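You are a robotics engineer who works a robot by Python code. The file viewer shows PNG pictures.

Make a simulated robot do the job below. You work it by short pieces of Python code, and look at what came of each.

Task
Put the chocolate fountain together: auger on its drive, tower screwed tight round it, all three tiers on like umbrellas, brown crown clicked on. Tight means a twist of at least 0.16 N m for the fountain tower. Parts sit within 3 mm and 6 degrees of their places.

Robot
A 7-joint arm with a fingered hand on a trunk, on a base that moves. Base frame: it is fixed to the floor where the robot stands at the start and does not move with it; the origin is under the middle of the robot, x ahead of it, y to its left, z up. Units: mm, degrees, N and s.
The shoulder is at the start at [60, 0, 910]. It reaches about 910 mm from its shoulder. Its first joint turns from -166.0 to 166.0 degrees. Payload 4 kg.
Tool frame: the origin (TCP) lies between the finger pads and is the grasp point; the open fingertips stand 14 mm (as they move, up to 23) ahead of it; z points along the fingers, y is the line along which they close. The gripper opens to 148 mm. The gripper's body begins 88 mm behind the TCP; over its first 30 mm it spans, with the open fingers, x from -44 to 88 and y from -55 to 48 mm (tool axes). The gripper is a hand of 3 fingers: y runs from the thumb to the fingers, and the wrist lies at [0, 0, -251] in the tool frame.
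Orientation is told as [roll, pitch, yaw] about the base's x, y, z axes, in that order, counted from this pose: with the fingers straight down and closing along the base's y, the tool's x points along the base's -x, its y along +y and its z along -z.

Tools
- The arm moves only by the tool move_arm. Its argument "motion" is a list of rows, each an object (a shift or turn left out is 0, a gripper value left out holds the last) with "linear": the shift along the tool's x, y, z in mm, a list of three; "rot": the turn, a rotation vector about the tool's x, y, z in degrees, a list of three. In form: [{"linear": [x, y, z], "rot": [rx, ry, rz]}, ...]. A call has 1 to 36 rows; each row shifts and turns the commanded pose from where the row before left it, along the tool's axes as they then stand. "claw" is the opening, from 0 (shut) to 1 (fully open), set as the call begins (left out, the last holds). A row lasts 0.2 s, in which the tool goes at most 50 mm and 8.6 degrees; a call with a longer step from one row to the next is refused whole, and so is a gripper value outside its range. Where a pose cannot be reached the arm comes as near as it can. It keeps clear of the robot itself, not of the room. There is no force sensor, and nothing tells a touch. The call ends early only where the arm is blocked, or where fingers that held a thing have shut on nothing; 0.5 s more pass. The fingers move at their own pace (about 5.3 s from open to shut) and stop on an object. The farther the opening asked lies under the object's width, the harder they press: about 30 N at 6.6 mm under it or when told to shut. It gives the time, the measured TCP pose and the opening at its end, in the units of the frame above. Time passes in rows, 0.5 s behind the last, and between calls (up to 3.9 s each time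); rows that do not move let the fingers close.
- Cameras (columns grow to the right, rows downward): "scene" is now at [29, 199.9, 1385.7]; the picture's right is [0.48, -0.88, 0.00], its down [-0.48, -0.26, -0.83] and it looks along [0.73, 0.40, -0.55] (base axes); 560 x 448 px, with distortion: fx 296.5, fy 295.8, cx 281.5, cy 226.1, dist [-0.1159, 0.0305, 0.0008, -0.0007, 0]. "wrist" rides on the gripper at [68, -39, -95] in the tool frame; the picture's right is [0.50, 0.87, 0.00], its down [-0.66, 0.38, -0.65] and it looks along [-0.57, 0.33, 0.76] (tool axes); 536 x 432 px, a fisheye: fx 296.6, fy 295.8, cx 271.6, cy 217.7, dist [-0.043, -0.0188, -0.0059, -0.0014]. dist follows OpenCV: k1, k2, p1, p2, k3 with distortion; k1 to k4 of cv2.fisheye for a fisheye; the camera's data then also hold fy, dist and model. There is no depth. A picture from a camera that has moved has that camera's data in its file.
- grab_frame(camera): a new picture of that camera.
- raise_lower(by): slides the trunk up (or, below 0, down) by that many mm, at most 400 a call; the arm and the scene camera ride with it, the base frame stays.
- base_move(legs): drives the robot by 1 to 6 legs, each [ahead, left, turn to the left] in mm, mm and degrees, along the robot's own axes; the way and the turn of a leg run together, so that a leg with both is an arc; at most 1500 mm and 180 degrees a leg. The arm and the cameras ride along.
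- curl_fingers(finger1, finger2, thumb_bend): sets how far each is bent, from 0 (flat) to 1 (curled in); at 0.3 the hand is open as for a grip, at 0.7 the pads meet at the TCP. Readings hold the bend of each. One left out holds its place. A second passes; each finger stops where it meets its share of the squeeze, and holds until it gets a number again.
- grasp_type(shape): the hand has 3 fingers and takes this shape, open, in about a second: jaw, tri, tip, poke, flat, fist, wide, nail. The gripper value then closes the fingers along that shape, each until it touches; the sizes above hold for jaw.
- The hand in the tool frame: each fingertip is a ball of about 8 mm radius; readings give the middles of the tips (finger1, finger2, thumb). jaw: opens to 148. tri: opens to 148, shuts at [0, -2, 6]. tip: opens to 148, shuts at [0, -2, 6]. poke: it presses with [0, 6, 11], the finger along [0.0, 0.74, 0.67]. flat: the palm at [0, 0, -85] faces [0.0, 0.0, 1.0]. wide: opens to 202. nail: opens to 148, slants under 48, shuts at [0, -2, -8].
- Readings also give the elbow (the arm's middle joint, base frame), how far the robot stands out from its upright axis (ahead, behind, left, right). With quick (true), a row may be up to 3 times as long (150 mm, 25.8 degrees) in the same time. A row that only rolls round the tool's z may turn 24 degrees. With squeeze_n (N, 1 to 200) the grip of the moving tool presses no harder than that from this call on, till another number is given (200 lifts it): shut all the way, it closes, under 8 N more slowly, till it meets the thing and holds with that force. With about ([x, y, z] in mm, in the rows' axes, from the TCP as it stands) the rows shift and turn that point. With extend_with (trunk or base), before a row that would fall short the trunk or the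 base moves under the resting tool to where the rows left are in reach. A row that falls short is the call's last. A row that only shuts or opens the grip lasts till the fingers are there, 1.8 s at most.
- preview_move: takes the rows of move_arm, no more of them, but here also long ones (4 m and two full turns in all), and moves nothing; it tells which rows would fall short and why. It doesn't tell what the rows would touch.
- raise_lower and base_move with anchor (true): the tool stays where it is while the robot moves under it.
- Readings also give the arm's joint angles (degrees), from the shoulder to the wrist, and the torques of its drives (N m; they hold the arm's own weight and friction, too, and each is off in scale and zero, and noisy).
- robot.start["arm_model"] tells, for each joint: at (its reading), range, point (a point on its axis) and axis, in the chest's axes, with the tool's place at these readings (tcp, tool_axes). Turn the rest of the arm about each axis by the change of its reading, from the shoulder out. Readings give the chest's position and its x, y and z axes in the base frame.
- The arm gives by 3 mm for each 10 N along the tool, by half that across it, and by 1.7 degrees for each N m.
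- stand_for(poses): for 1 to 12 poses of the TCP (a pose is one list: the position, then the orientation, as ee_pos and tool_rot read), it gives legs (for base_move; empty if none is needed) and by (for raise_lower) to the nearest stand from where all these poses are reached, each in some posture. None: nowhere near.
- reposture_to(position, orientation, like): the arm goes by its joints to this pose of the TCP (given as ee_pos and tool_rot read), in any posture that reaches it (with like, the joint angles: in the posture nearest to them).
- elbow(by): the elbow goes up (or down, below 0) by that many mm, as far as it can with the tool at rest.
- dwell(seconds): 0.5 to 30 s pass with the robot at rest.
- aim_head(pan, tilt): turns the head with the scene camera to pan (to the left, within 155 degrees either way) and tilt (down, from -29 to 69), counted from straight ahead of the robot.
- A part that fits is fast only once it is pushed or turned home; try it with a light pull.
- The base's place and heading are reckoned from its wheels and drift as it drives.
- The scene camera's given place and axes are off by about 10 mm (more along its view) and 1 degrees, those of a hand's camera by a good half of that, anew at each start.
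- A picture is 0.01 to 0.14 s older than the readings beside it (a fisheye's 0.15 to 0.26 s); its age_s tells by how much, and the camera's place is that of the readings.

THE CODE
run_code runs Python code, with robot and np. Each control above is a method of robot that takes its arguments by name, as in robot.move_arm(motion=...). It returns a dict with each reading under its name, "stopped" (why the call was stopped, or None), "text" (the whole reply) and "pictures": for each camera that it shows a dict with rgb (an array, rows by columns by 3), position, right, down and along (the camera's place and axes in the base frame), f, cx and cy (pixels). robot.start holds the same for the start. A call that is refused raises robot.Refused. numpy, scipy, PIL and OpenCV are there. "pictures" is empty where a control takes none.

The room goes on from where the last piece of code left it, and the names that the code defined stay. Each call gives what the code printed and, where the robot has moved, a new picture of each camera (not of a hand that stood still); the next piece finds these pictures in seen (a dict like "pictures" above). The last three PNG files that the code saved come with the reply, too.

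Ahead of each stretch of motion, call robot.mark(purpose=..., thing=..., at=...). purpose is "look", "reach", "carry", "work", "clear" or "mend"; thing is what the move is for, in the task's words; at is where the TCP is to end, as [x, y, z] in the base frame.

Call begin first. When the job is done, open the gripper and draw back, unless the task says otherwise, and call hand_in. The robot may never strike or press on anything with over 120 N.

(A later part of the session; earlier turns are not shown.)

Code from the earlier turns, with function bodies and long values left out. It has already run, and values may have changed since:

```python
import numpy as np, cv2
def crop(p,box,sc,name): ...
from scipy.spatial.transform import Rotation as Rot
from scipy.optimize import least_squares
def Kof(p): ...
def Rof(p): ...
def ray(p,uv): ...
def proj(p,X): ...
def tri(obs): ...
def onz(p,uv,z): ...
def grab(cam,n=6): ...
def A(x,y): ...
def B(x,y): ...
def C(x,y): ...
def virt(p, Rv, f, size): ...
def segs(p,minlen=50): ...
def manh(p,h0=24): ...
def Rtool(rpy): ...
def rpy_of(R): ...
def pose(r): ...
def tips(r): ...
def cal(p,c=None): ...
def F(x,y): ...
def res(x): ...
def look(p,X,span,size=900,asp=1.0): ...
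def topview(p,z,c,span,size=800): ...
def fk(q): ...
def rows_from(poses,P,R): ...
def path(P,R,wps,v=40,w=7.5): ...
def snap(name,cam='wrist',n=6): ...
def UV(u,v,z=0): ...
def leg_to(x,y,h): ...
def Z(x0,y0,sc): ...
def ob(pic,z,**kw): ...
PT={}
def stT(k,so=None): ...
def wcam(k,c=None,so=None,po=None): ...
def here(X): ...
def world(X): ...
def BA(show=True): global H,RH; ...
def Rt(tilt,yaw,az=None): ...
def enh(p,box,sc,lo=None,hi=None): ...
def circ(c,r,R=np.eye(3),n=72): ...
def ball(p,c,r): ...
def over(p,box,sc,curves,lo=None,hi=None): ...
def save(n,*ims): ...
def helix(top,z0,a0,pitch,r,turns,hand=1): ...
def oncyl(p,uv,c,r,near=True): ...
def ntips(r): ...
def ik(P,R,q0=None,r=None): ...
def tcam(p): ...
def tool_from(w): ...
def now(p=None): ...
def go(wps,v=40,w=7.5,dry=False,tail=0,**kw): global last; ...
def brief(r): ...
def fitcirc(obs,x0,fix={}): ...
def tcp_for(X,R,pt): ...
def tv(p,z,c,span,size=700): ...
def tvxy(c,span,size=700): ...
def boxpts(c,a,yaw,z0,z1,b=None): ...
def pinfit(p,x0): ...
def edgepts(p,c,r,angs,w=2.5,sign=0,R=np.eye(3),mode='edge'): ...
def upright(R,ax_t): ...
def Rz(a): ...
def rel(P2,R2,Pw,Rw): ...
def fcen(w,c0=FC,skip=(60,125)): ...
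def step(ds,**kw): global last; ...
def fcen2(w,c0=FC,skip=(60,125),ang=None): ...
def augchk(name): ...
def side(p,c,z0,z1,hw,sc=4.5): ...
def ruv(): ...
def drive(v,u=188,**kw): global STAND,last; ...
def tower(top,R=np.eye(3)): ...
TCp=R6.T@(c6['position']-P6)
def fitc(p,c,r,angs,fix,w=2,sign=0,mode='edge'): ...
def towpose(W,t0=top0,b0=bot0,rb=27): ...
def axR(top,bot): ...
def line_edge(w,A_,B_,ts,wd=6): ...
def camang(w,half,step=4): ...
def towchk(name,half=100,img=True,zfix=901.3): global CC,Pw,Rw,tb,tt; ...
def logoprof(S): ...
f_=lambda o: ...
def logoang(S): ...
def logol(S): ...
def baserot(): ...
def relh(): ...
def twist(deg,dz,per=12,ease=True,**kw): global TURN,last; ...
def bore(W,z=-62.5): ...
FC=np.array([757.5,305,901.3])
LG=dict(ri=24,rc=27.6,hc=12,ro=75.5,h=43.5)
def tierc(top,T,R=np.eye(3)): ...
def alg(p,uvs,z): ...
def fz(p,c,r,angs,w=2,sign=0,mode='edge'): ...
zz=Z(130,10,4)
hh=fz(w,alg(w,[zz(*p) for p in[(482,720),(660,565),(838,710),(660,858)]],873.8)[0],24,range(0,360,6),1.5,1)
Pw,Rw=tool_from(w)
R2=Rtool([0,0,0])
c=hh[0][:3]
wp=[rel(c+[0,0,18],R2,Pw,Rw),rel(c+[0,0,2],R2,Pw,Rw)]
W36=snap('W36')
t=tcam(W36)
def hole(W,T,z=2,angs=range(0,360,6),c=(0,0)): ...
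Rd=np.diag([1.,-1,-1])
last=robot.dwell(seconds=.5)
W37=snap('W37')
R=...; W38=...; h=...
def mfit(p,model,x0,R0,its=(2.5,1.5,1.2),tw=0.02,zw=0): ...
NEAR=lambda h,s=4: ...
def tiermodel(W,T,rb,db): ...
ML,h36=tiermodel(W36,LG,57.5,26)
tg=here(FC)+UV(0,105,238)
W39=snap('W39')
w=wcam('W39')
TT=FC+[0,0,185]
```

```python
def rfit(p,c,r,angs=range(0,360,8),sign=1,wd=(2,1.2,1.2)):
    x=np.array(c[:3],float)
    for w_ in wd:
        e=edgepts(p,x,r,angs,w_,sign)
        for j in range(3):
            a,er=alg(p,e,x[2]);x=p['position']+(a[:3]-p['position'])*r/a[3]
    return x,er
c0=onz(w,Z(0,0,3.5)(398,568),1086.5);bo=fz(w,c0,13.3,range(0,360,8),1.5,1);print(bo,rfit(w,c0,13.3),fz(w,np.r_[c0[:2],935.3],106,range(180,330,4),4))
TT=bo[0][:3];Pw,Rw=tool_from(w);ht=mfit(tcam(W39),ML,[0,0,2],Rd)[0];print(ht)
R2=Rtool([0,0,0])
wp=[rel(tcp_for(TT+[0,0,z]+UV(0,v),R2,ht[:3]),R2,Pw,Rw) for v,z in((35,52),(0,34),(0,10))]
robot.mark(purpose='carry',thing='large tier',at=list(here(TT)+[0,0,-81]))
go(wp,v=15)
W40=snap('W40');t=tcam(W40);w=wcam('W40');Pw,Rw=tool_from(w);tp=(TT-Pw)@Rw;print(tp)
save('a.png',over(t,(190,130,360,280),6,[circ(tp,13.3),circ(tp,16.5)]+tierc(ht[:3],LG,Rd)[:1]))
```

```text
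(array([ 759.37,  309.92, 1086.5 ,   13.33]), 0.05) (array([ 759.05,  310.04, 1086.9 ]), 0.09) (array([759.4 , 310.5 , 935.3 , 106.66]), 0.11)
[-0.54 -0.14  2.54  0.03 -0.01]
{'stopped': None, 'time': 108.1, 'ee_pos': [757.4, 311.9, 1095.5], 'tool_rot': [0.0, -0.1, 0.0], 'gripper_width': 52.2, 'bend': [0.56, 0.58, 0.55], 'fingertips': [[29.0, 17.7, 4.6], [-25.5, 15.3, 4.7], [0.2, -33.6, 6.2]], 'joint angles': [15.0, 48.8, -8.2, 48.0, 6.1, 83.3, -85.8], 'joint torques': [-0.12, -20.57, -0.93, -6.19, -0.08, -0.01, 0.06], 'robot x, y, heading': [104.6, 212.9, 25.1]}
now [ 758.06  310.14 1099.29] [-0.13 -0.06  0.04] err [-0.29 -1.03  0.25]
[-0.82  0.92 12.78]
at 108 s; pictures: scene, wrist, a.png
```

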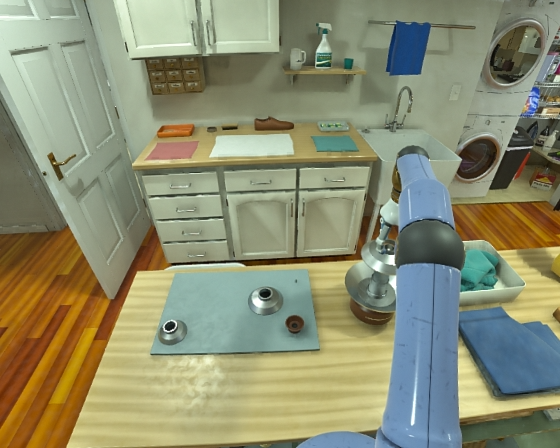

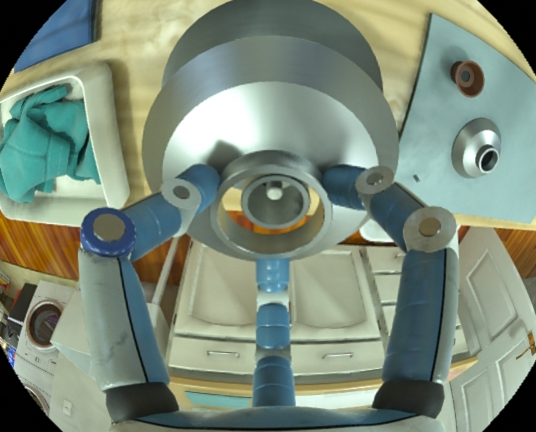

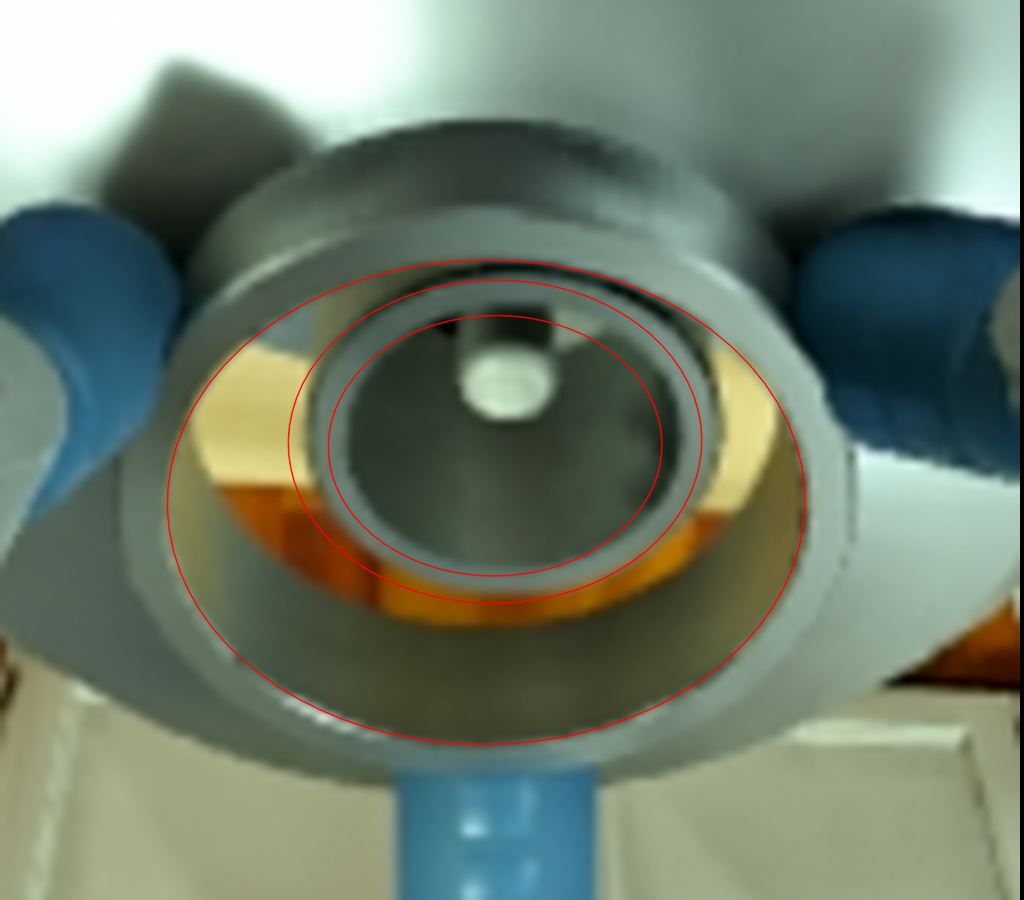

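```python
c0=onz(t,Z(190,130,6)(515,440),12.8);tp,e=rfit(t,c0,13.3,[a for a in range(0,360,8) if not 290<a<370]);print(tp,e)
def delta(tp,ht,Rw,zt):
    # world shift that centres the collar on the upright tower and brings the tower's top to tool z = zt
    d=Rw@(tp-ht[:3]);return np.r_[d[:2],-(tp[2]-zt)]
d=delta(tp,ht,Rw,-57);print(d)
P,R=now();go([(P+np.r_[d[:2],-14],R),(P+d,R)],v=12)
def tierchk(name,M,T,zt,r_sec,d_step,r_step):
    global tp,ht,Pw,Rw
    W=snap(name,n=8);t=tcam(W);Pw,Rw=tool_from(wcam(name))
    ht,Rh,e=mfit(t,[(0,T['ri'],NEAR(100))]+M[1:],ht,Rd);print('tier',ht,e)
    tp,e=min((rfit(t,np.r_[ht[0]+a,ht[1]+b,zt+c],13.3) for a,b,c in((0,0,0),(1.5,0,0),(-1.5,0,0),(0,1.5,0),(0,-1.5,0),(0,0,2),(0,0,-2))),key=lambda q:q[1]);print('top',tp,e,'offset(world)',Rw@(tp-ht[:3]),'tool',rpy_of(Rw))
    Rt_=Rw.T;cur=[(c,1) for c in tower(tp,Rt_)[:d_step]]+[circ(ht[:3],T['ri'],Rh)]+[(circ(tp-Rt_[:,2]*(ht[2]-tp[2]),r_step,Rt_),2)]
    save('a.png',over(t,(190,130,360,400),4,cur),enh(W,(200,140,345,250),6))
tierchk('W41',ML,LG,-57,20,3,23.5)
```

```text
[ 1.39  1.34 11.68] 0.09
[ -1.92   1.46 -68.68]
{'stopped': None, 'time': 109.9, 'ee_pos': [757.2, 314.5, 1030.2], 'tool_rot': [0.0, -0.1, 0.0], 'gripper_width': 52.2, 'bend': [0.56, 0.58, 0.55], 'fingertips': [[28.6, 16.5, 6.0], [-25.8, 15.8, 5.6], [0.2, -33.8, 4.4]], 'joint angles': [14.5, 50.3, -7.6, 57.3, 6.0, 72.7, -85.8], 'joint torques': [-0.14, -20.28, -0.96, -6.25, -0.07, -0.02, 0.02], 'robot x, y, heading': [104.6, 212.9, 25.1]}
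now [ 756.54  313.48 1031.49] [-0.16 -0.08  0.12] err [0.4  1.89 0.88]
tier [ 0.04 -0.05  1.69  0.04 -0.63] 0.09
top [  1.17  -1.42 -56.58] 0.08 offset(world) [-1.21 -1.21 58.27] tool [-0.16 -0.08  0.04]
at 110 s; pictures: scene, wrist, a.png
```

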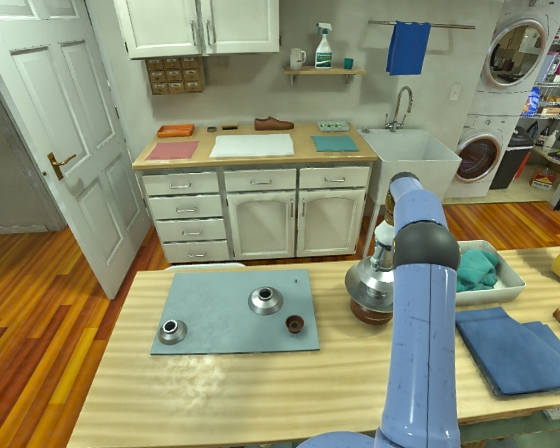

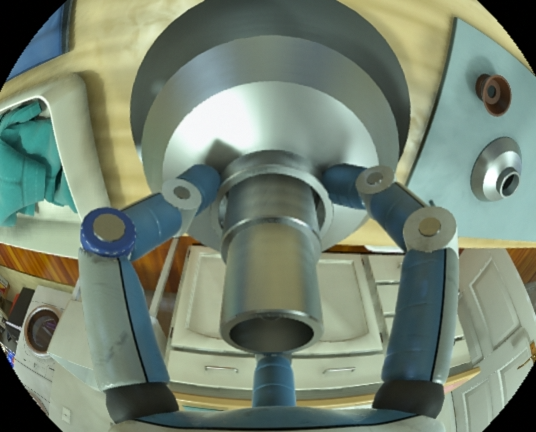

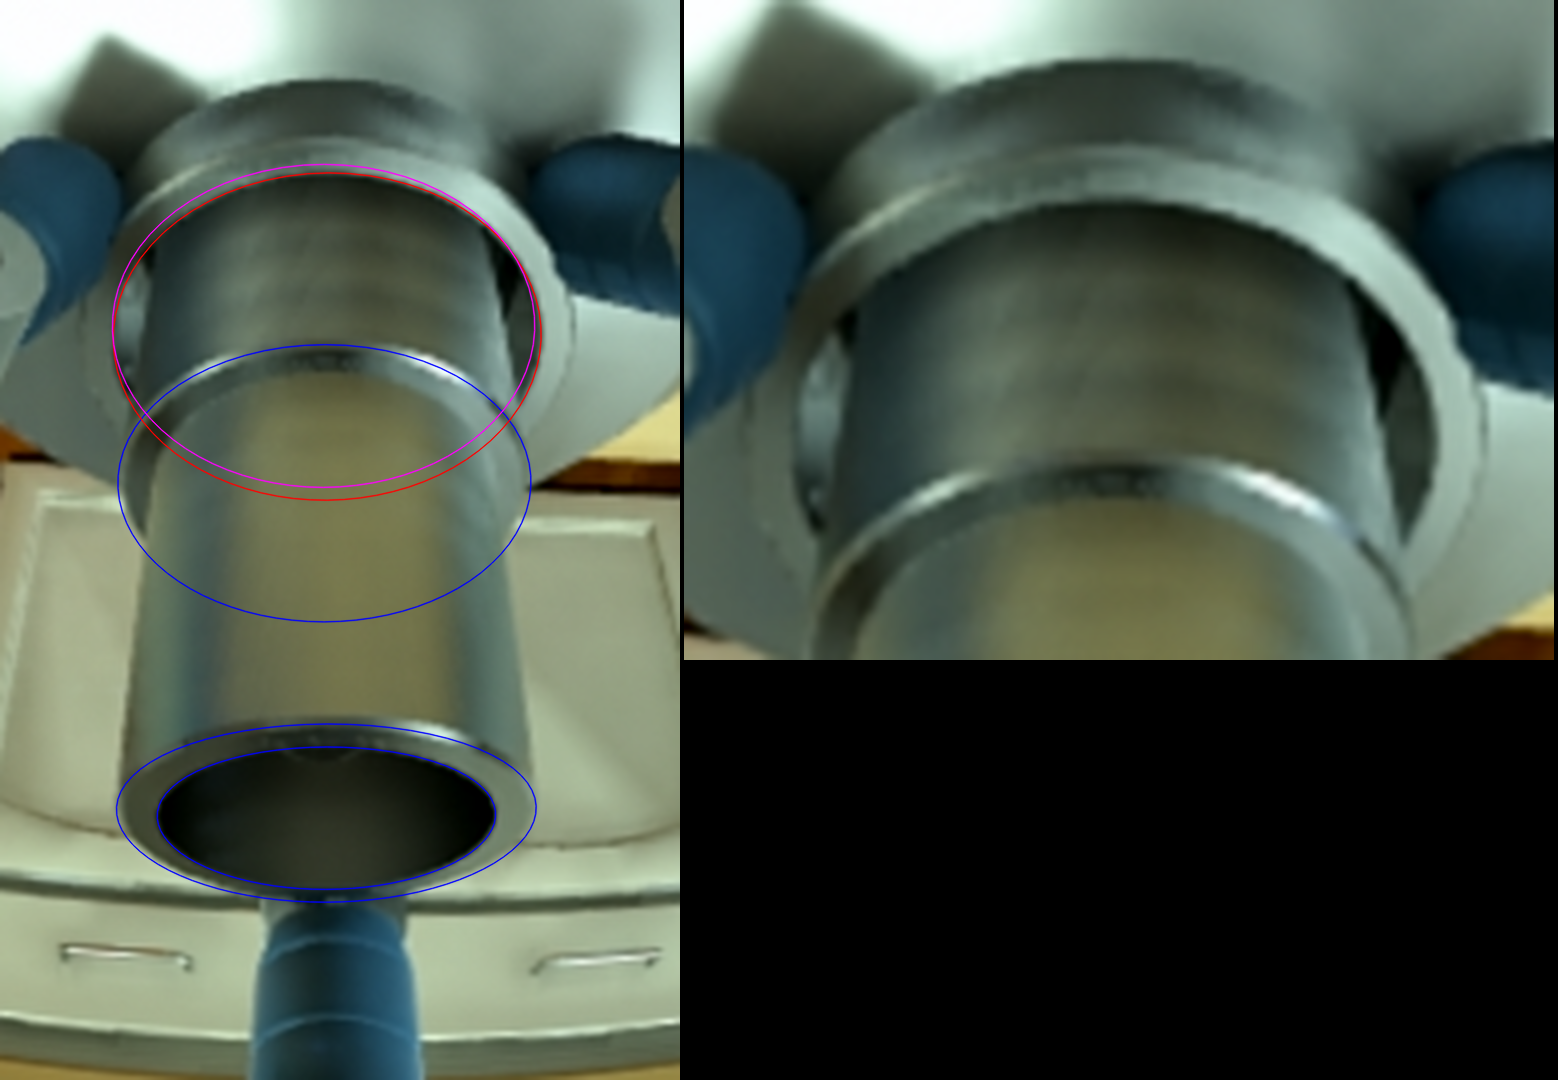

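```python
step([[-1.0,-1.1,-2],[0,0,-2],[0,0,-2],[0,0,-2],[0,0,-2],[0,0,-2]])
tierchk('W42',ML,LG,-68.5,20,3,23.5)
```

```text
{'stopped': None, 'time': 111.5, 'ee_pos': [756.1, 313.5, 1015.9], 'tool_rot': [0.0, -0.1, 0.0], 'gripper_width': 51.7, 'bend': [0.56, 0.58, 0.55], 'fingertips': [[28.6, 16.5, 6.0], [-25.8, 15.8, 5.6], [0.2, -33.8, 4.4]], 'joint angles': [14.6, 50.7, -7.4, 58.8, 6.0, 70.7, -86.0], 'joint torques': [0.01, -20.75, -1.13, -6.25, -0.02, 0.03, -0.01], 'robot x, y, heading': [104.6, 212.9, 25.1]}
tier [ 0.08 -0.04  1.65 -0.02 -0.72] 0.09
top [  0.4   -0.71 -70.01] 0.14 offset(world) [-0.51 -0.4  71.66] tool [-0.21 -0.15 -0.17]
at 112 s; pictures: scene, wrist, a.png
```

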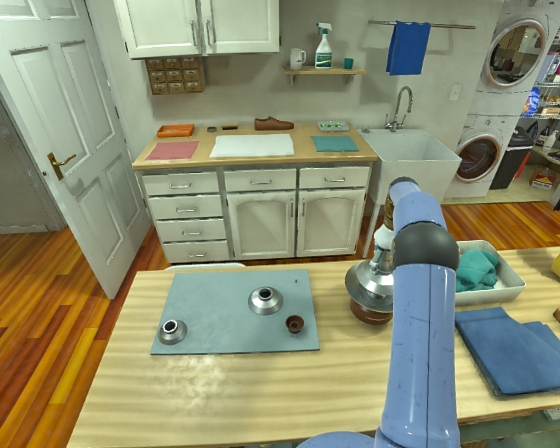

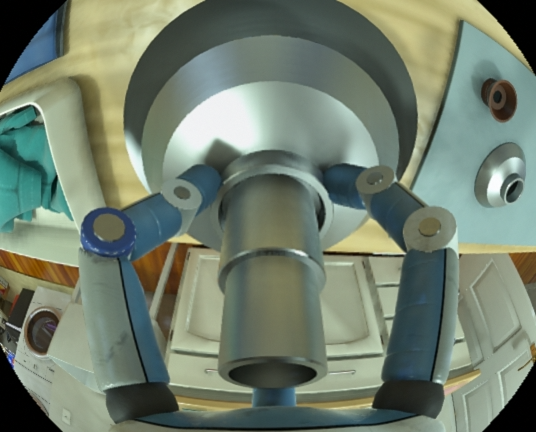

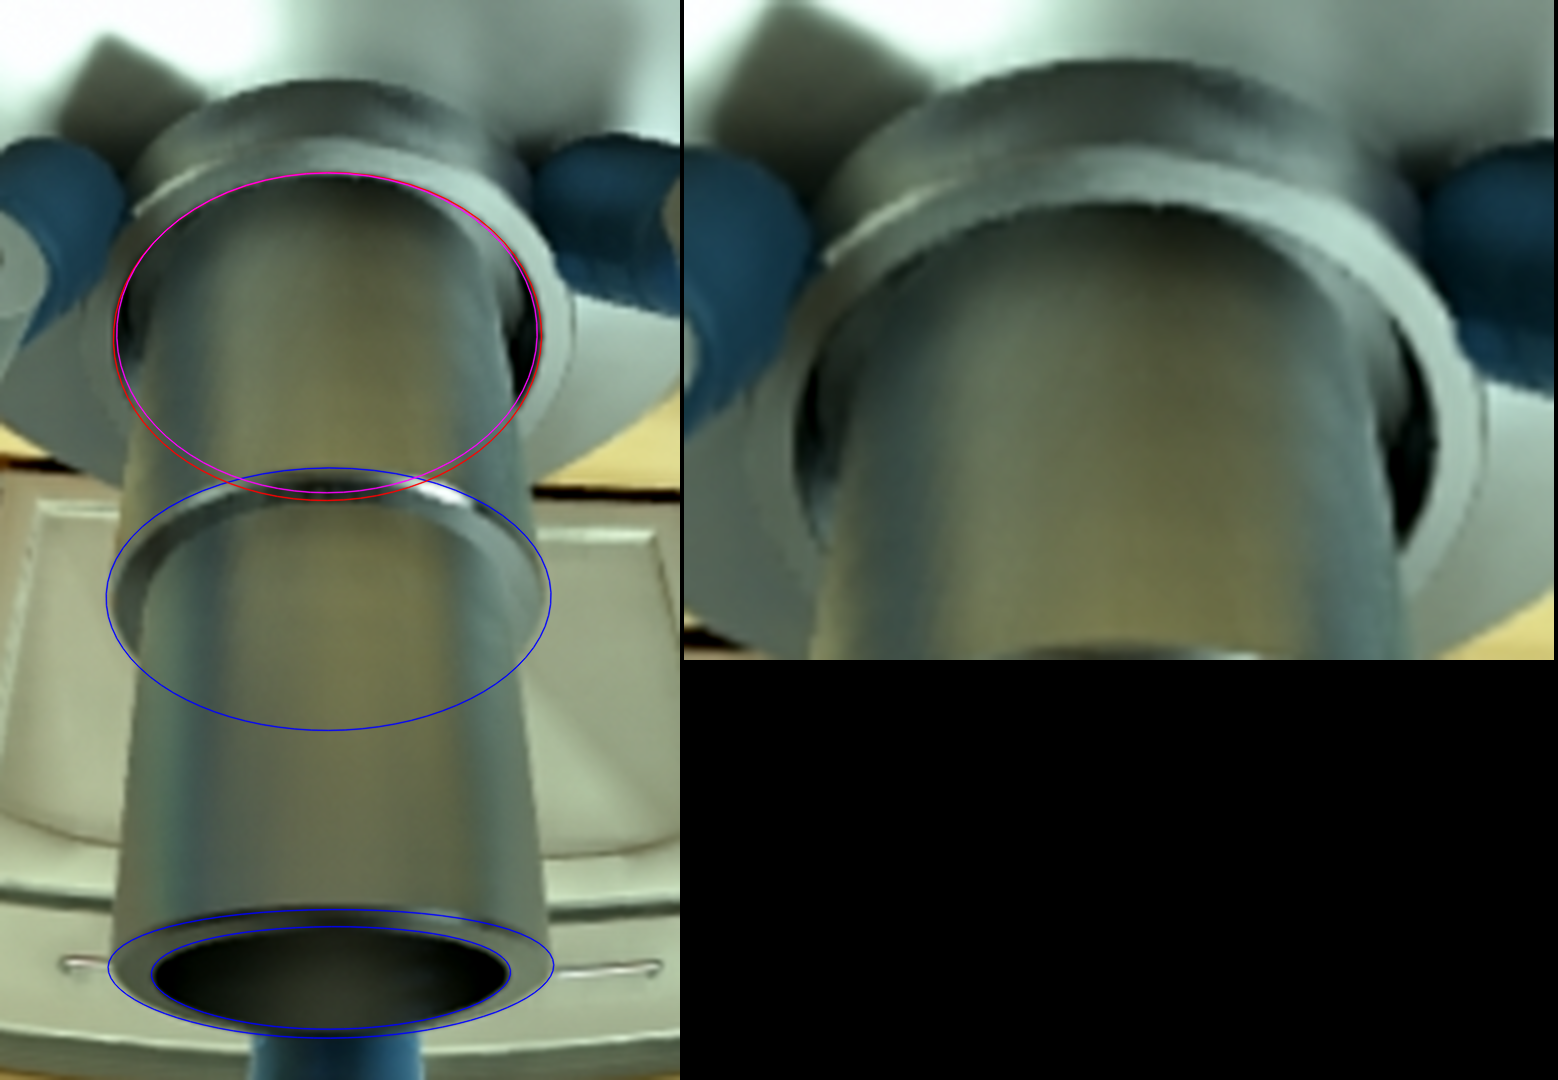

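```python
step([[-.2,-.2,-3],[0,0,-3.5],[0,0,-3],[0,0,-2]])
ht2=mfit(tcam(grab('wrist',4)),[(0,24,NEAR(100))]+ML[1:],ht,Rd);print(ht2[::2])
if abs(ht2[0][2]-ht[2])<2:
    robot.mark(purpose='clear',thing='large tier',at=list(now()[0]+[0,0,118]))
    step([[0,0,0]],claw=.45)
W43=snap('W43');S43=snap('S43','scene');w=wcam('W43');Pw,Rw=tool_from(w)
top=Pw+Rw@(tp+[0,0,-11.5]);print(top)
cur=tierc(top-[0,0,110],LG)
save('a.png',over(w,(130,10,410,432),2.5,cur),over(wcam('S43'),(335,230,415,335),9,cur))
```

```text
{'stopped': None, 'time': 112.6, 'ee_pos': [757.4, 314.8, 1006.0], 'tool_rot': [0.0, -0.1, 0.0], 'gripper_width': 51.7, 'bend': [0.56, 0.58, 0.55], 'fingertips': [[28.8, 18.6, 6.3], [-26.5, 15.0, 6.7], [0.2, -33.8, 4.4]], 'joint angles': [14.6, 51.1, -7.3, 59.9, 6.0, 69.1, -86.0], 'joint torques': [-0.3, -21.14, -0.96, -6.25, -0.08, -0.02, 0.02], 'robot x, y, heading': [104.6, 212.9, 25.1]}
(array([-0.19,  0.35,  2.16,  0.55, -0.37]), 0.1)
{'stopped': None, 'time': 113.8, 'ee_pos': [757.5, 314.9, 1005.8], 'tool_rot': [0.0, -0.2, 0.0], 'gripper_width': 66.2, 'bend': [0.52, 0.52, 0.52], 'fingertips': [[34.5, 20.4, 5.3], [-35.5, 20.5, 5.9], [0.1, -41.5, 5.9]], 'joint angles': [14.6, 51.2, -7.3, 59.9, 6.0, 69.1, -86.0], 'joint torques': [0.2, -19.35, -0.84, -5.89, -0.02, 0.02, 0.02], 'robot x, y, heading': [104.6, 212.9, 25.1]}
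[ 755.68  310.39 1089.08]
at 114 s; pictures: scene, wrist, a.png
```

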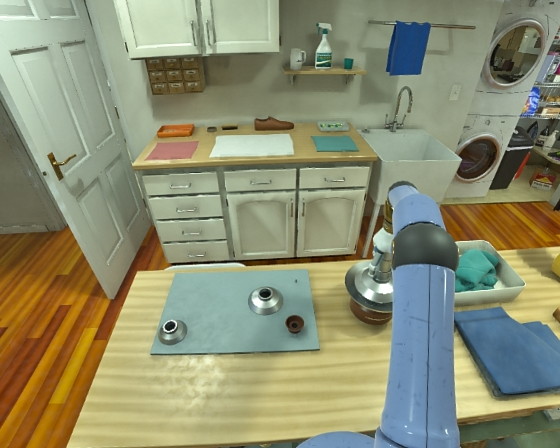

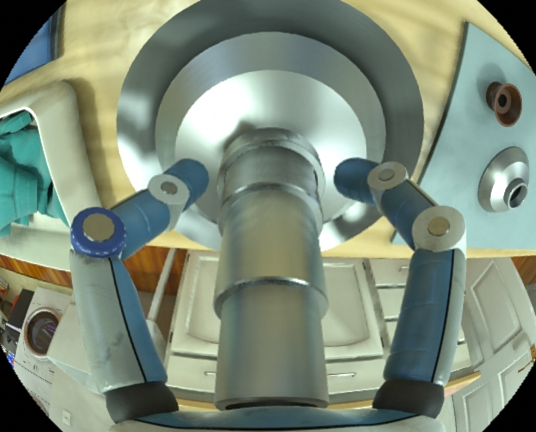

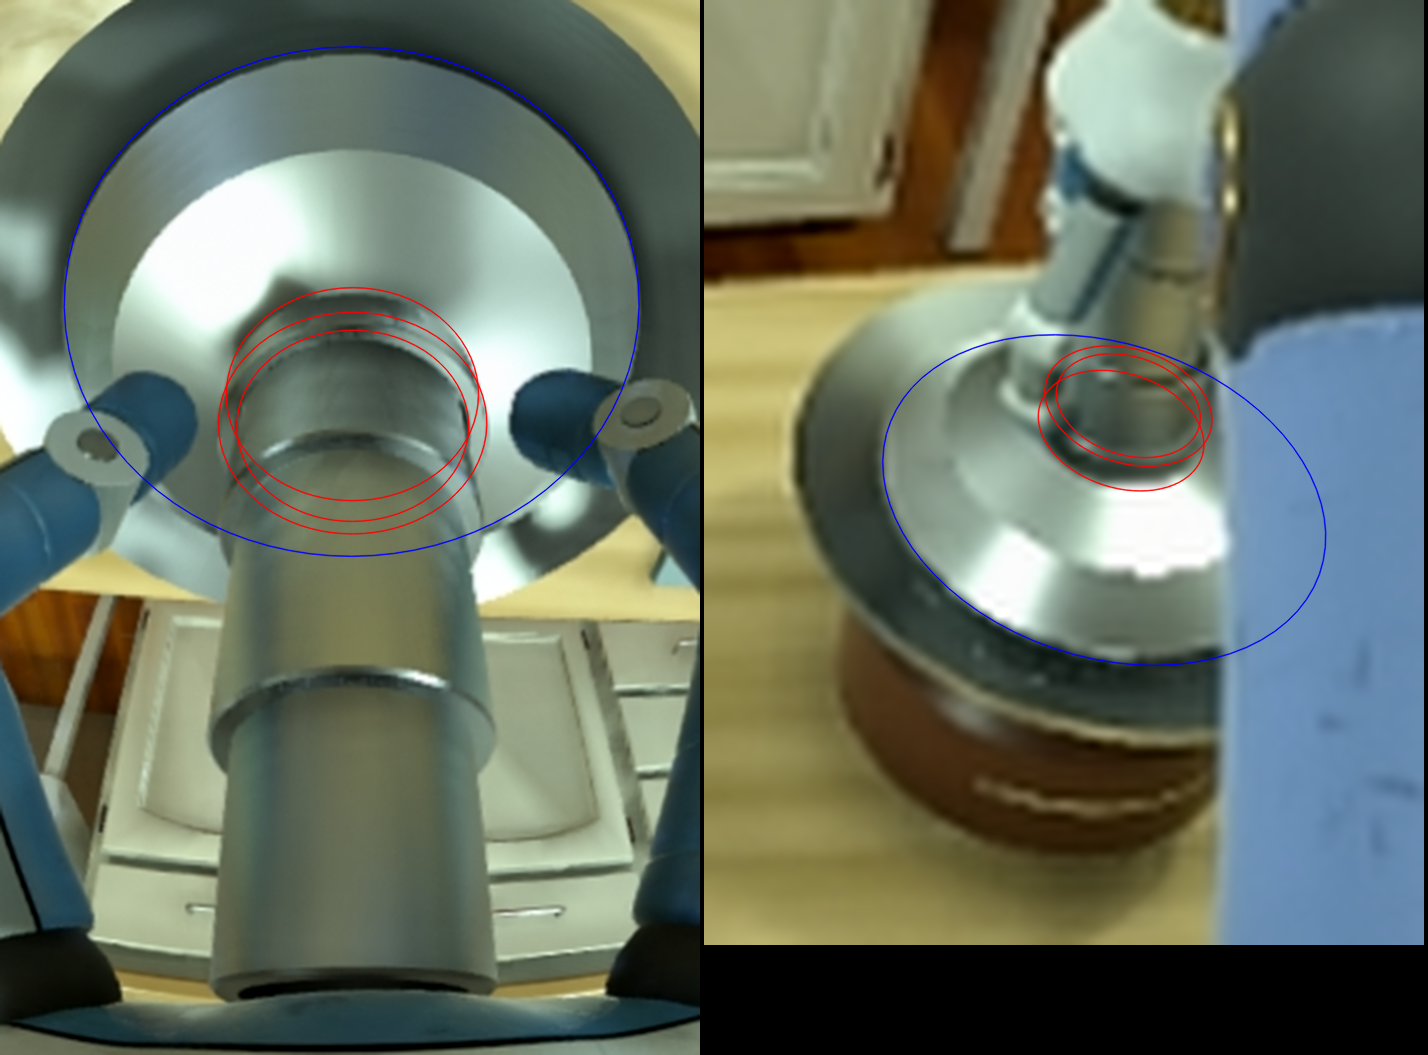

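```python
x,Rh,e=mfit(tcam(W43),ML[1:],[-1,.5,28,0,0],Rd,its=(4,2,1.2));print('large: below top',x[2]-(tp[2]-11.5),x,e)
w2=wcam('W40');m=fz(w2,onz(w2,(487.5,159),868.5),20.3,range(0,360,8),2.5,1);print(m,PT['mid'])
MD=m[0][:3];P,R=now();tg=here(MD)+[0,0,34];print(ik(tg,R2),ik(tg-[0,0,32],R2))
robot.mark(purpose='reach',thing='middle tier',at=list(tg))
go([(P+[0,0,70],R2),(P+[0,0,115],R2),(P+UV(5,90,118),R2),(tg+UV(-3,-25,45),R2),(tg,R2)],v=36,claw=.42)
W44=snap('W44');S44=snap('S44','scene');w=wcam('W44')
MG=dict(ri=20.5,rc=24.3,hc=12,ro=60.5,h=37.5)
save('a.png',over(w,(130,10,410,280),3.5,tierc(MD,MG)),enh(S44,(335,230,425,335),8))
```

```text
large: below top 107.83709700448658 [-0.3  -0.09 26.33 -0.05 -0.11] 0.09
(array([651.84, 650.79, 868.5 ,  19.73]), 0.12) [652.41 648.43 867.38]
(array([-17.3,  68.8,  -7.2,  44. ,   7.3,  67.6, -52.8]), 0.0) (array([-17.2,  71.9,  -7.2,  43.4,   7.6,  65. , -52.9]), 0.0)
{'stopped': None, 'time': 118.0, 'ee_pos': [648.8, 650.6, 901.3], 'tool_rot': [-0.1, -0.1, 0.0], 'gripper_width': 60.7, 'bend': [0.53, 0.54, 0.53], 'fingertips': [[33.1, 19.6, 5.5], [-33.2, 18.6, 6.3], [0.6, -39.3, 6.6]], 'joint angles': [-16.7, 68.6, -5.2, 44.3, 5.0, 67.3, -51.9], 'joint torques': [0.56, -21.93, -0.4, -5.58, -0.01, -0.05, -0.06], 'robot x, y, heading': [104.6, 212.9, 25.1]}
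now [649.59 650.1  902.57] [-0.21 -0.17  0.12] err [-1.3  -1.64  0.07]
at 118 s; pictures: scene, wrist, a.png
```

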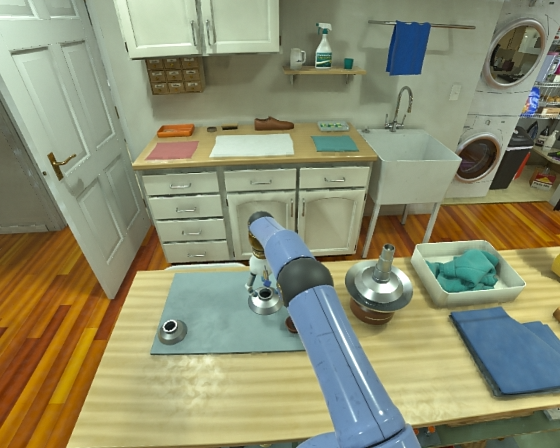

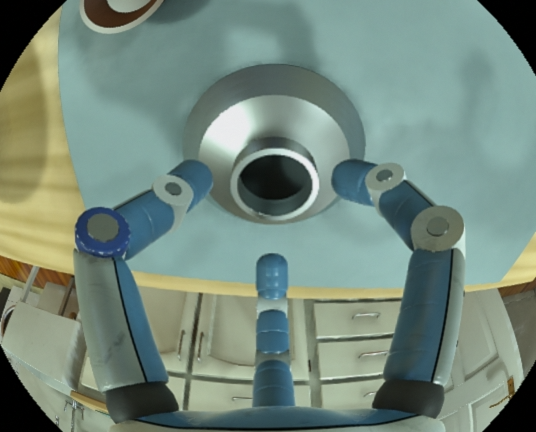

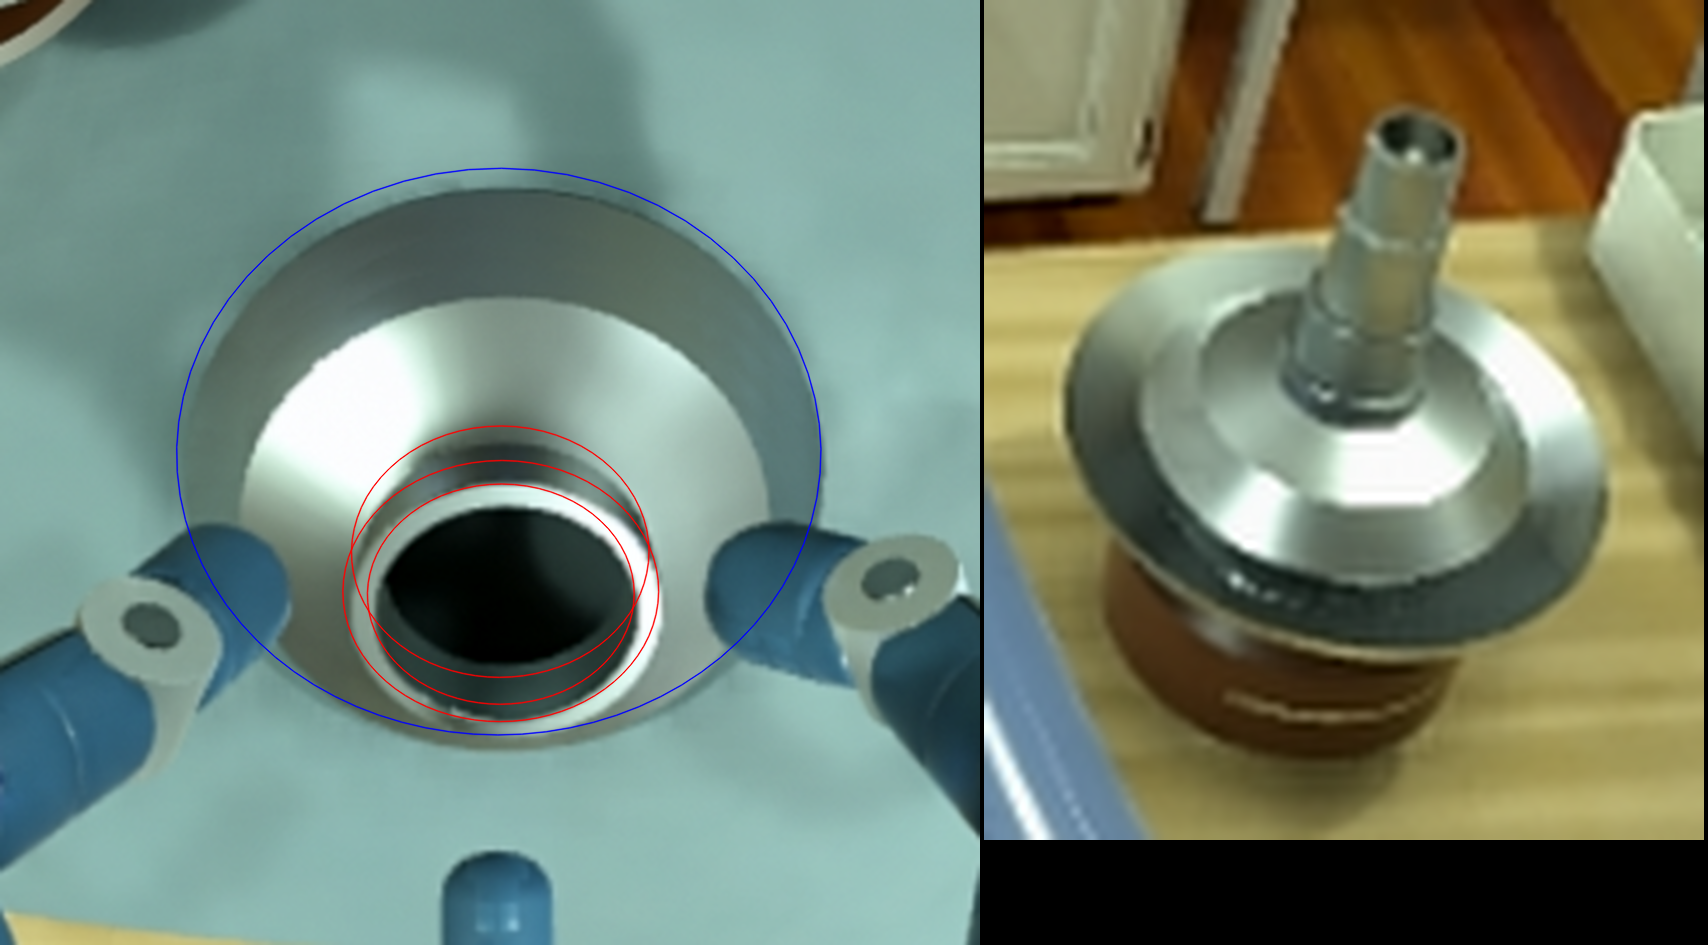

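```python
zz=Z(130,10,3.5);c0=alg(w,[zz(*p) for p in[(377,612),(505,505),(638,612),(505,719)]],868.5)[0]
a=fz(w,c0,20.4,range(0,360,6),1.5,1);b=rfit(w,a[0],20.5);print(a,b,fz(w,np.r_[a[0][:2],831],60.5,camang(w,90),3))
c=(a[0][:3]+b[0])/2;Pw,Rw=tool_from(w)
wp=[rel(c+[0,0,20],R2,Pw,Rw),rel(c+[0,0,1.8],R2,Pw,Rw)]
robot.mark(purpose='reach',thing='middle tier',at=list(wp[-1][0]))
go(wp,v=9)
W45=snap('W45');h=hole(W45,MG);print(h)
MM,h45=tiermodel(W45,MG,46.5,20)
save('a.png',over(tcam(W45),(110,10,430,310),3,tierc(h[0],MG,Rd)))
```

```text
(array([654.45, 653.43, 868.5 ,  20.46]), 0.06) (array([654.61, 653.52, 868.22]), 0.1) (array([655.1 , 653.34, 831.  ,  61.35]), 0.19)
{'stopped': None, 'time': 119.2, 'ee_pos': [654.7, 654.9, 867.3], 'tool_rot': [0.3, 0.2, 0.1], 'gripper_width': 60.7, 'bend': [0.53, 0.54, 0.53], 'fingertips': [[33.1, 19.6, 5.5], [-33.2, 18.6, 6.3], [0.6, -39.3, 6.6]], 'joint angles': [-16.1, 73.9, -4.7, 39.3, 5.2, 66.8, -51.9], 'joint torques': [0.1, -22.64, -0.68, -5.66, 0.01, -0.06, -0.02], 'robot x, y, heading': [104.6, 212.9, 25.1]}
now [654.34 653.38 868.77] [ 0.17  0.12 -0.07] err [ 0.76 -1.06 -1.39]
(array([ 1.27, -0.28,  2.89]), 0.1)
ring 20.499999999999915 46.26368277069782 [-0.07 -0.05]
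ring 38.00000000000035 60.76990048261021 [-0.1  -0.15]
at 119 s; pictures: scene, wrist, a.png
```

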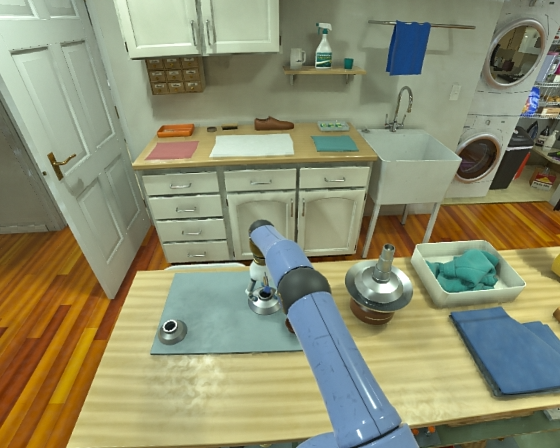

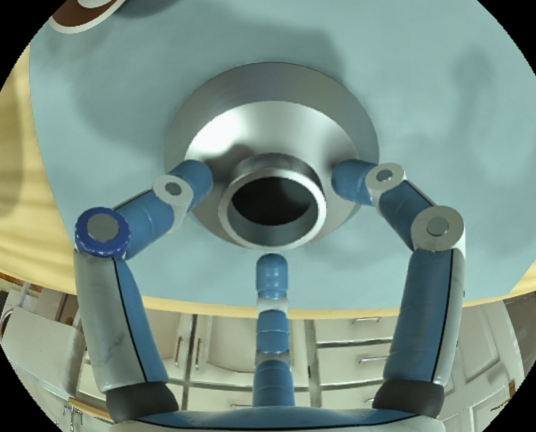

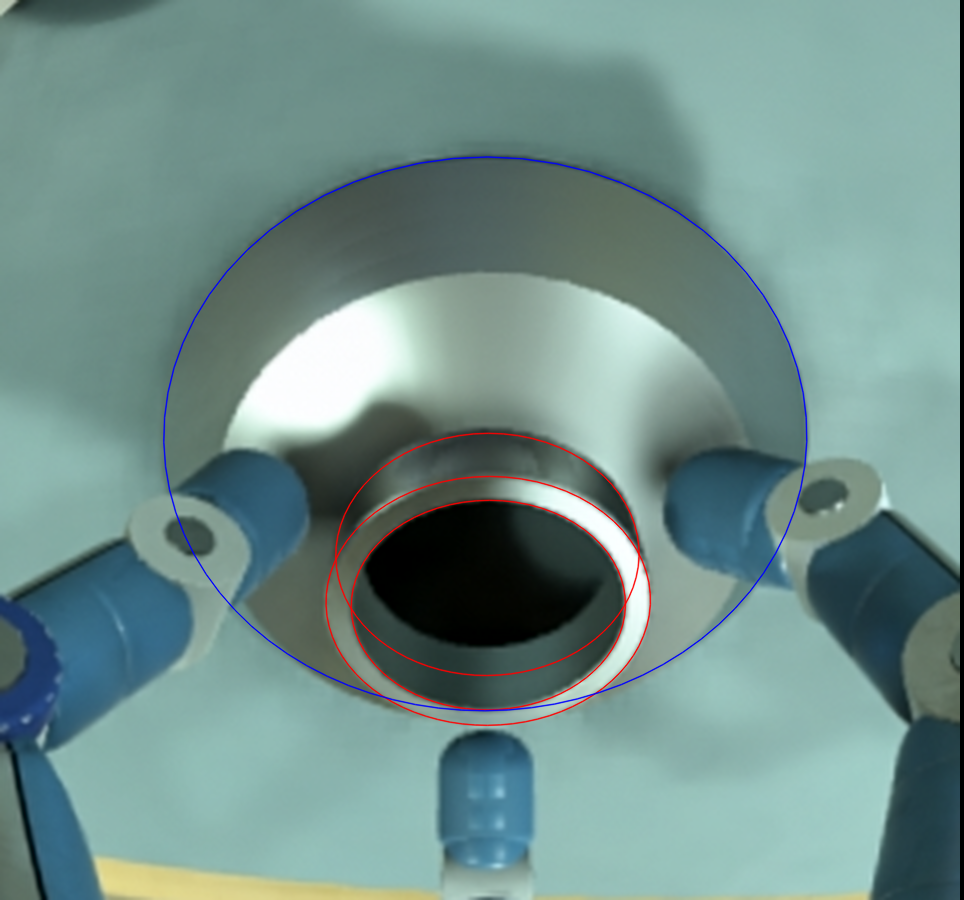

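```python
P,R=now()
step([R@[1.0,-.3,1.3]]+[[0,0,0]]*4,claw=0,squeeze_n=12)
W46=snap('W46');ht,_,e=mfit(tcam(W46),MM,[0,0,2],Rd);print(ht,e)
P40,R40=tool_from(wcam('W40'));TT=P40+R40@[1.39,1.34,11.68];print(TT)
if 42<last['gripper_width']<50 and ht[2]<4:
    P,R=now();T_=here(TT)
    robot.mark(purpose='carry',thing='middle tier',at=list(T_+[0,0,-61]))
    go([(P+[0,0,20],R2),(P+UV(-20,-50,130),R2),(T_+UV(0,130,56),R2),(T_+UV(0,30,52),R2),(T_+[0,0,35],R2),(T_+[0,0,21],R2)],v=30)
    W47=snap('W47');t=tcam(W47);Pw,Rw=tool_from(wcam('W47'));tp=(TT-Pw)@Rw;ht,_,e=mfit(t,MM,ht,Rd);print(tp,ht,e)
    save('a.png',over(t,(190,130,360,280),6,[circ(tp,13.3),circ(tp,16.5)]+tierc(ht[:3],MG,Rd)[:1]))
```

```text
{'stopped': None, 'time': 120.7, 'ee_pos': [654.6, 656.9, 869.2], 'tool_rot': [0.6, -0.1, 0.2], 'gripper_width': 44.3, 'bend': [0.57, 0.6, 0.57], 'fingertips': [[28.1, 15.5, 5.8], [-23.5, 12.8, 6.9], [0.7, -33.7, 5.5]], 'joint angles': [-16.2, 73.6, -4.6, 39.8, 5.2, 66.3, -51.9], 'joint torques': [-0.27, -17.87, -0.7, -3.92, -0.09, 0.3, 0.09], 'robot x, y, heading': [104.6, 212.9, 25.1]}
[ 0.31 -1.09  2.6   0.68  0.02] 0.1
[ 757.16  310.35 1087.6 ]
{'stopped': None, 'time': 125.0, 'ee_pos': [757.5, 314.9, 1105.8], 'tool_rot': [-0.3, 0.5, 0.2], 'gripper_width': 42.9, 'bend': [0.57, 0.62, 0.57], 'fingertips': [[28.1, 15.5, 5.8], [-19.0, 11.9, 6.5], [0.3, -32.1, 5.9]], 'joint angles': [15.0, 49.1, -7.9, 46.0, 5.8, 85.7, -85.5], 'joint torques': [-0.18, -19.52, -1.09, -6.27, -0.08, -0.01, 0.08], 'robot x, y, heading': [104.6, 212.9, 25.1]}
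now [ 756.59  312.39 1108.17] [-0.18  0.43  0.15] err [-0.09  0.93 -0.43]
[-0.24 -0.87 20.57] [ 4.87 -3.05 -2.08 -1.1  -2.71] 0.26
at 125 s; pictures: scene, wrist, a.png
```

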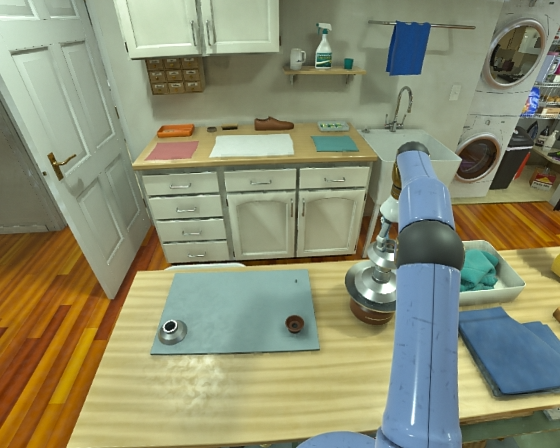

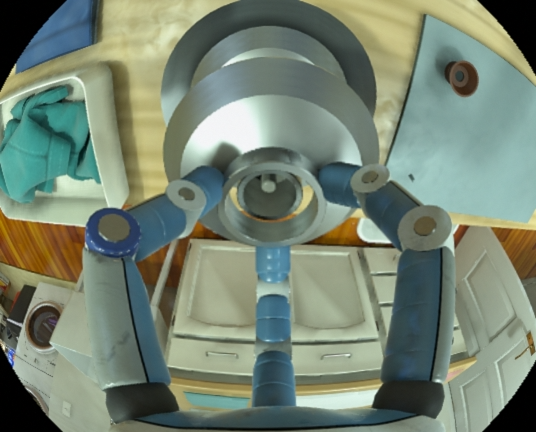

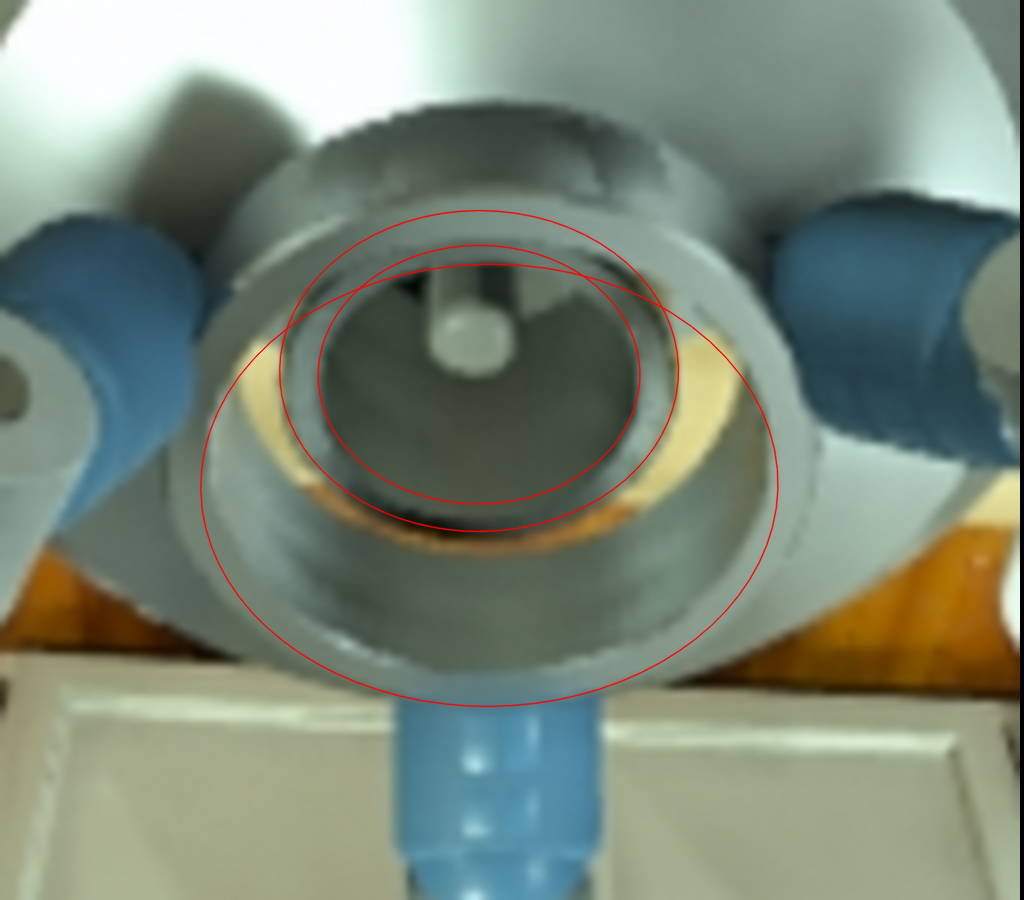

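```python
def tfit(t,M,x0,full=True):
    M2=M if full else [(0,M[0][1],NEAR(100))]+M[1:]
    u=np.array([.866,-.5,0,0,0]);x0=np.r_[x0[:3],0,0]
    return min((mfit(t,M2,x0+a*u+[0,0,b,0,0],Rd,its=(2,1.2,1.0),tw=.1) for a in(-2,0,2,4) for b in(0,-1.5)),key=lambda q:q[2])
ht,Rh,e=tfit(t,MM,[1,-1.5,2.5]);print(ht,e)
tp,e=rfit(t,tp,13.3,list(range(20,110,6))+list(range(200,290,6)),wd=(1.5,1.2));print(tp,e)
tp2=fz(t,[0,-1,20.6],13.3,list(range(20,110,6))+list(range(200,290,6)),1.5,1);print(tp2)
save('a.png',over(t,(150,40,400,280),4.5,[(circ(tp,13.3),1),(circ(tp,16.5),1)]+[circ(ht[:3]-Rh[:,2]*m[0],m[1],Rh) for m in MM]+[(circ(ht[:3]-Rh[:,2]*16,20.7,Rh),2)]))
```

```text
[ 3.36 -2.15  3.55 -0.87 -0.59] 0.11
[-1.11 -0.42 19.67] 0.07
(array([-1.73, -0.07, 20.6 , 13.41]), 0.07)
at 125 s; pictures: a.png
```

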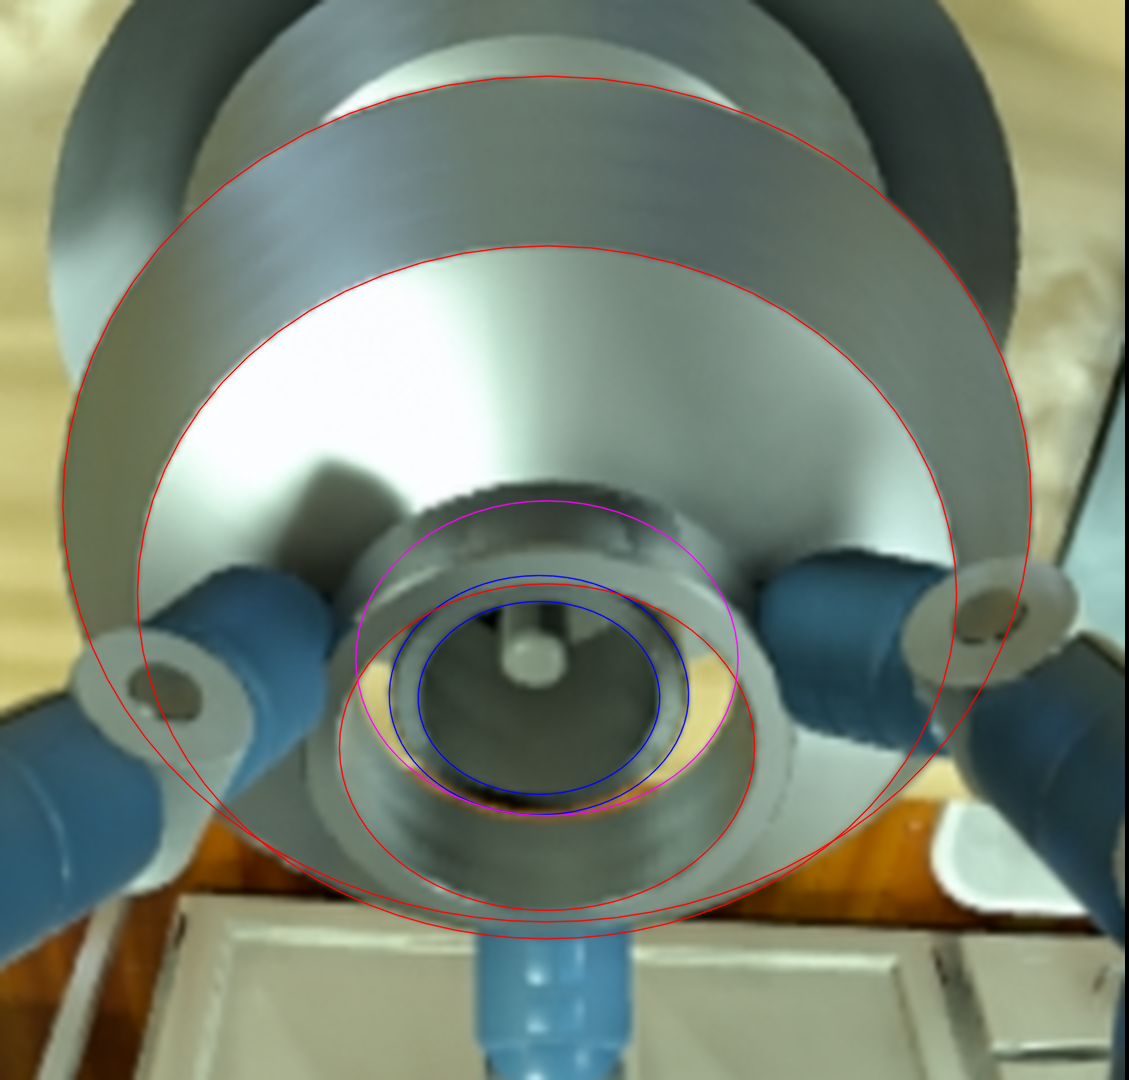

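```python
d=delta(tp,ht,Rw,-10);print(d)
step([[d[0]*.7,d[1]*.7,0],[d[0]*.3,d[1]*.3,-1],[0,0,-5],[0,0,-9],[0,0,-9],[0,0,d[2]+24]])
def tierchk(name,M,T,zt,r_step):
    global tp,ht,Pw,Rw,Rh
    W=snap(name,n=8);t=tcam(W);Pw,Rw=tool_from(wcam(name))
    ht,Rh,e=tfit(t,M,ht-[.9,-.5,0,0,0],False);print('tier',ht,e)
    tp,e=min((rfit(t,np.r_[ht[0]+a,ht[1]+b,zt+c],13.3) for a,b,c in((0,0,0),(1.5,0,0),(-1.5,0,0),(0,1.5,0),(0,-1.5,0),(0,0,2),(0,0,-2))),key=lambda q:q[1]);print('top',tp,e,'offset(world)',Rw@(tp-ht[:3]),'to collar bottom',Rw@(tp-ht[:3]+16*Rh[:,2]),'tool',rpy_of(Rw))
    Rt_=Rw.T;cur=[(c,1) for c in tower(tp,Rt_)[:3]]+[circ(ht[:3]-Rh[:,2]*m[0],m[1],Rh) for m in M]
    save('a.png',over(t,(150,40,400,380),3,cur),enh(W,(200,130,345,280),6))
tierchk('W48',MM,MG,-10,20)
```

```text
[  4.35   1.68 -29.67]
{'stopped': None, 'time': 126.4, 'ee_pos': [760.8, 315.3, 1075.9], 'tool_rot': [-0.3, 0.5, 0.2], 'gripper_width': 43.1, 'bend': [0.57, 0.62, 0.57], 'fingertips': [[28.1, 15.5, 5.8], [-18.9, 11.4, 6.1], [0.3, -32.1, 5.9]], 'joint angles': [14.9, 50.7, -7.6, 48.3, 5.8, 81.8, -85.4], 'joint torques': [-0.04, -20.64, -0.89, -6.13, -0.07, -0.03, 0.01], 'robot x, y, heading': [104.6, 212.9, 25.1]}
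tier [ 3.5  -2.13  2.69 -0.69 -0.86] 0.1
top [ 4.58 -2.17 -8.8 ] 0.02 offset(world) [-1.   -0.01 11.5 ] to collar bottom [-1.12 -0.16 27.5 ] tool [-0.16  0.43  0.01]
at 126 s; pictures: scene, wrist, a.png
```

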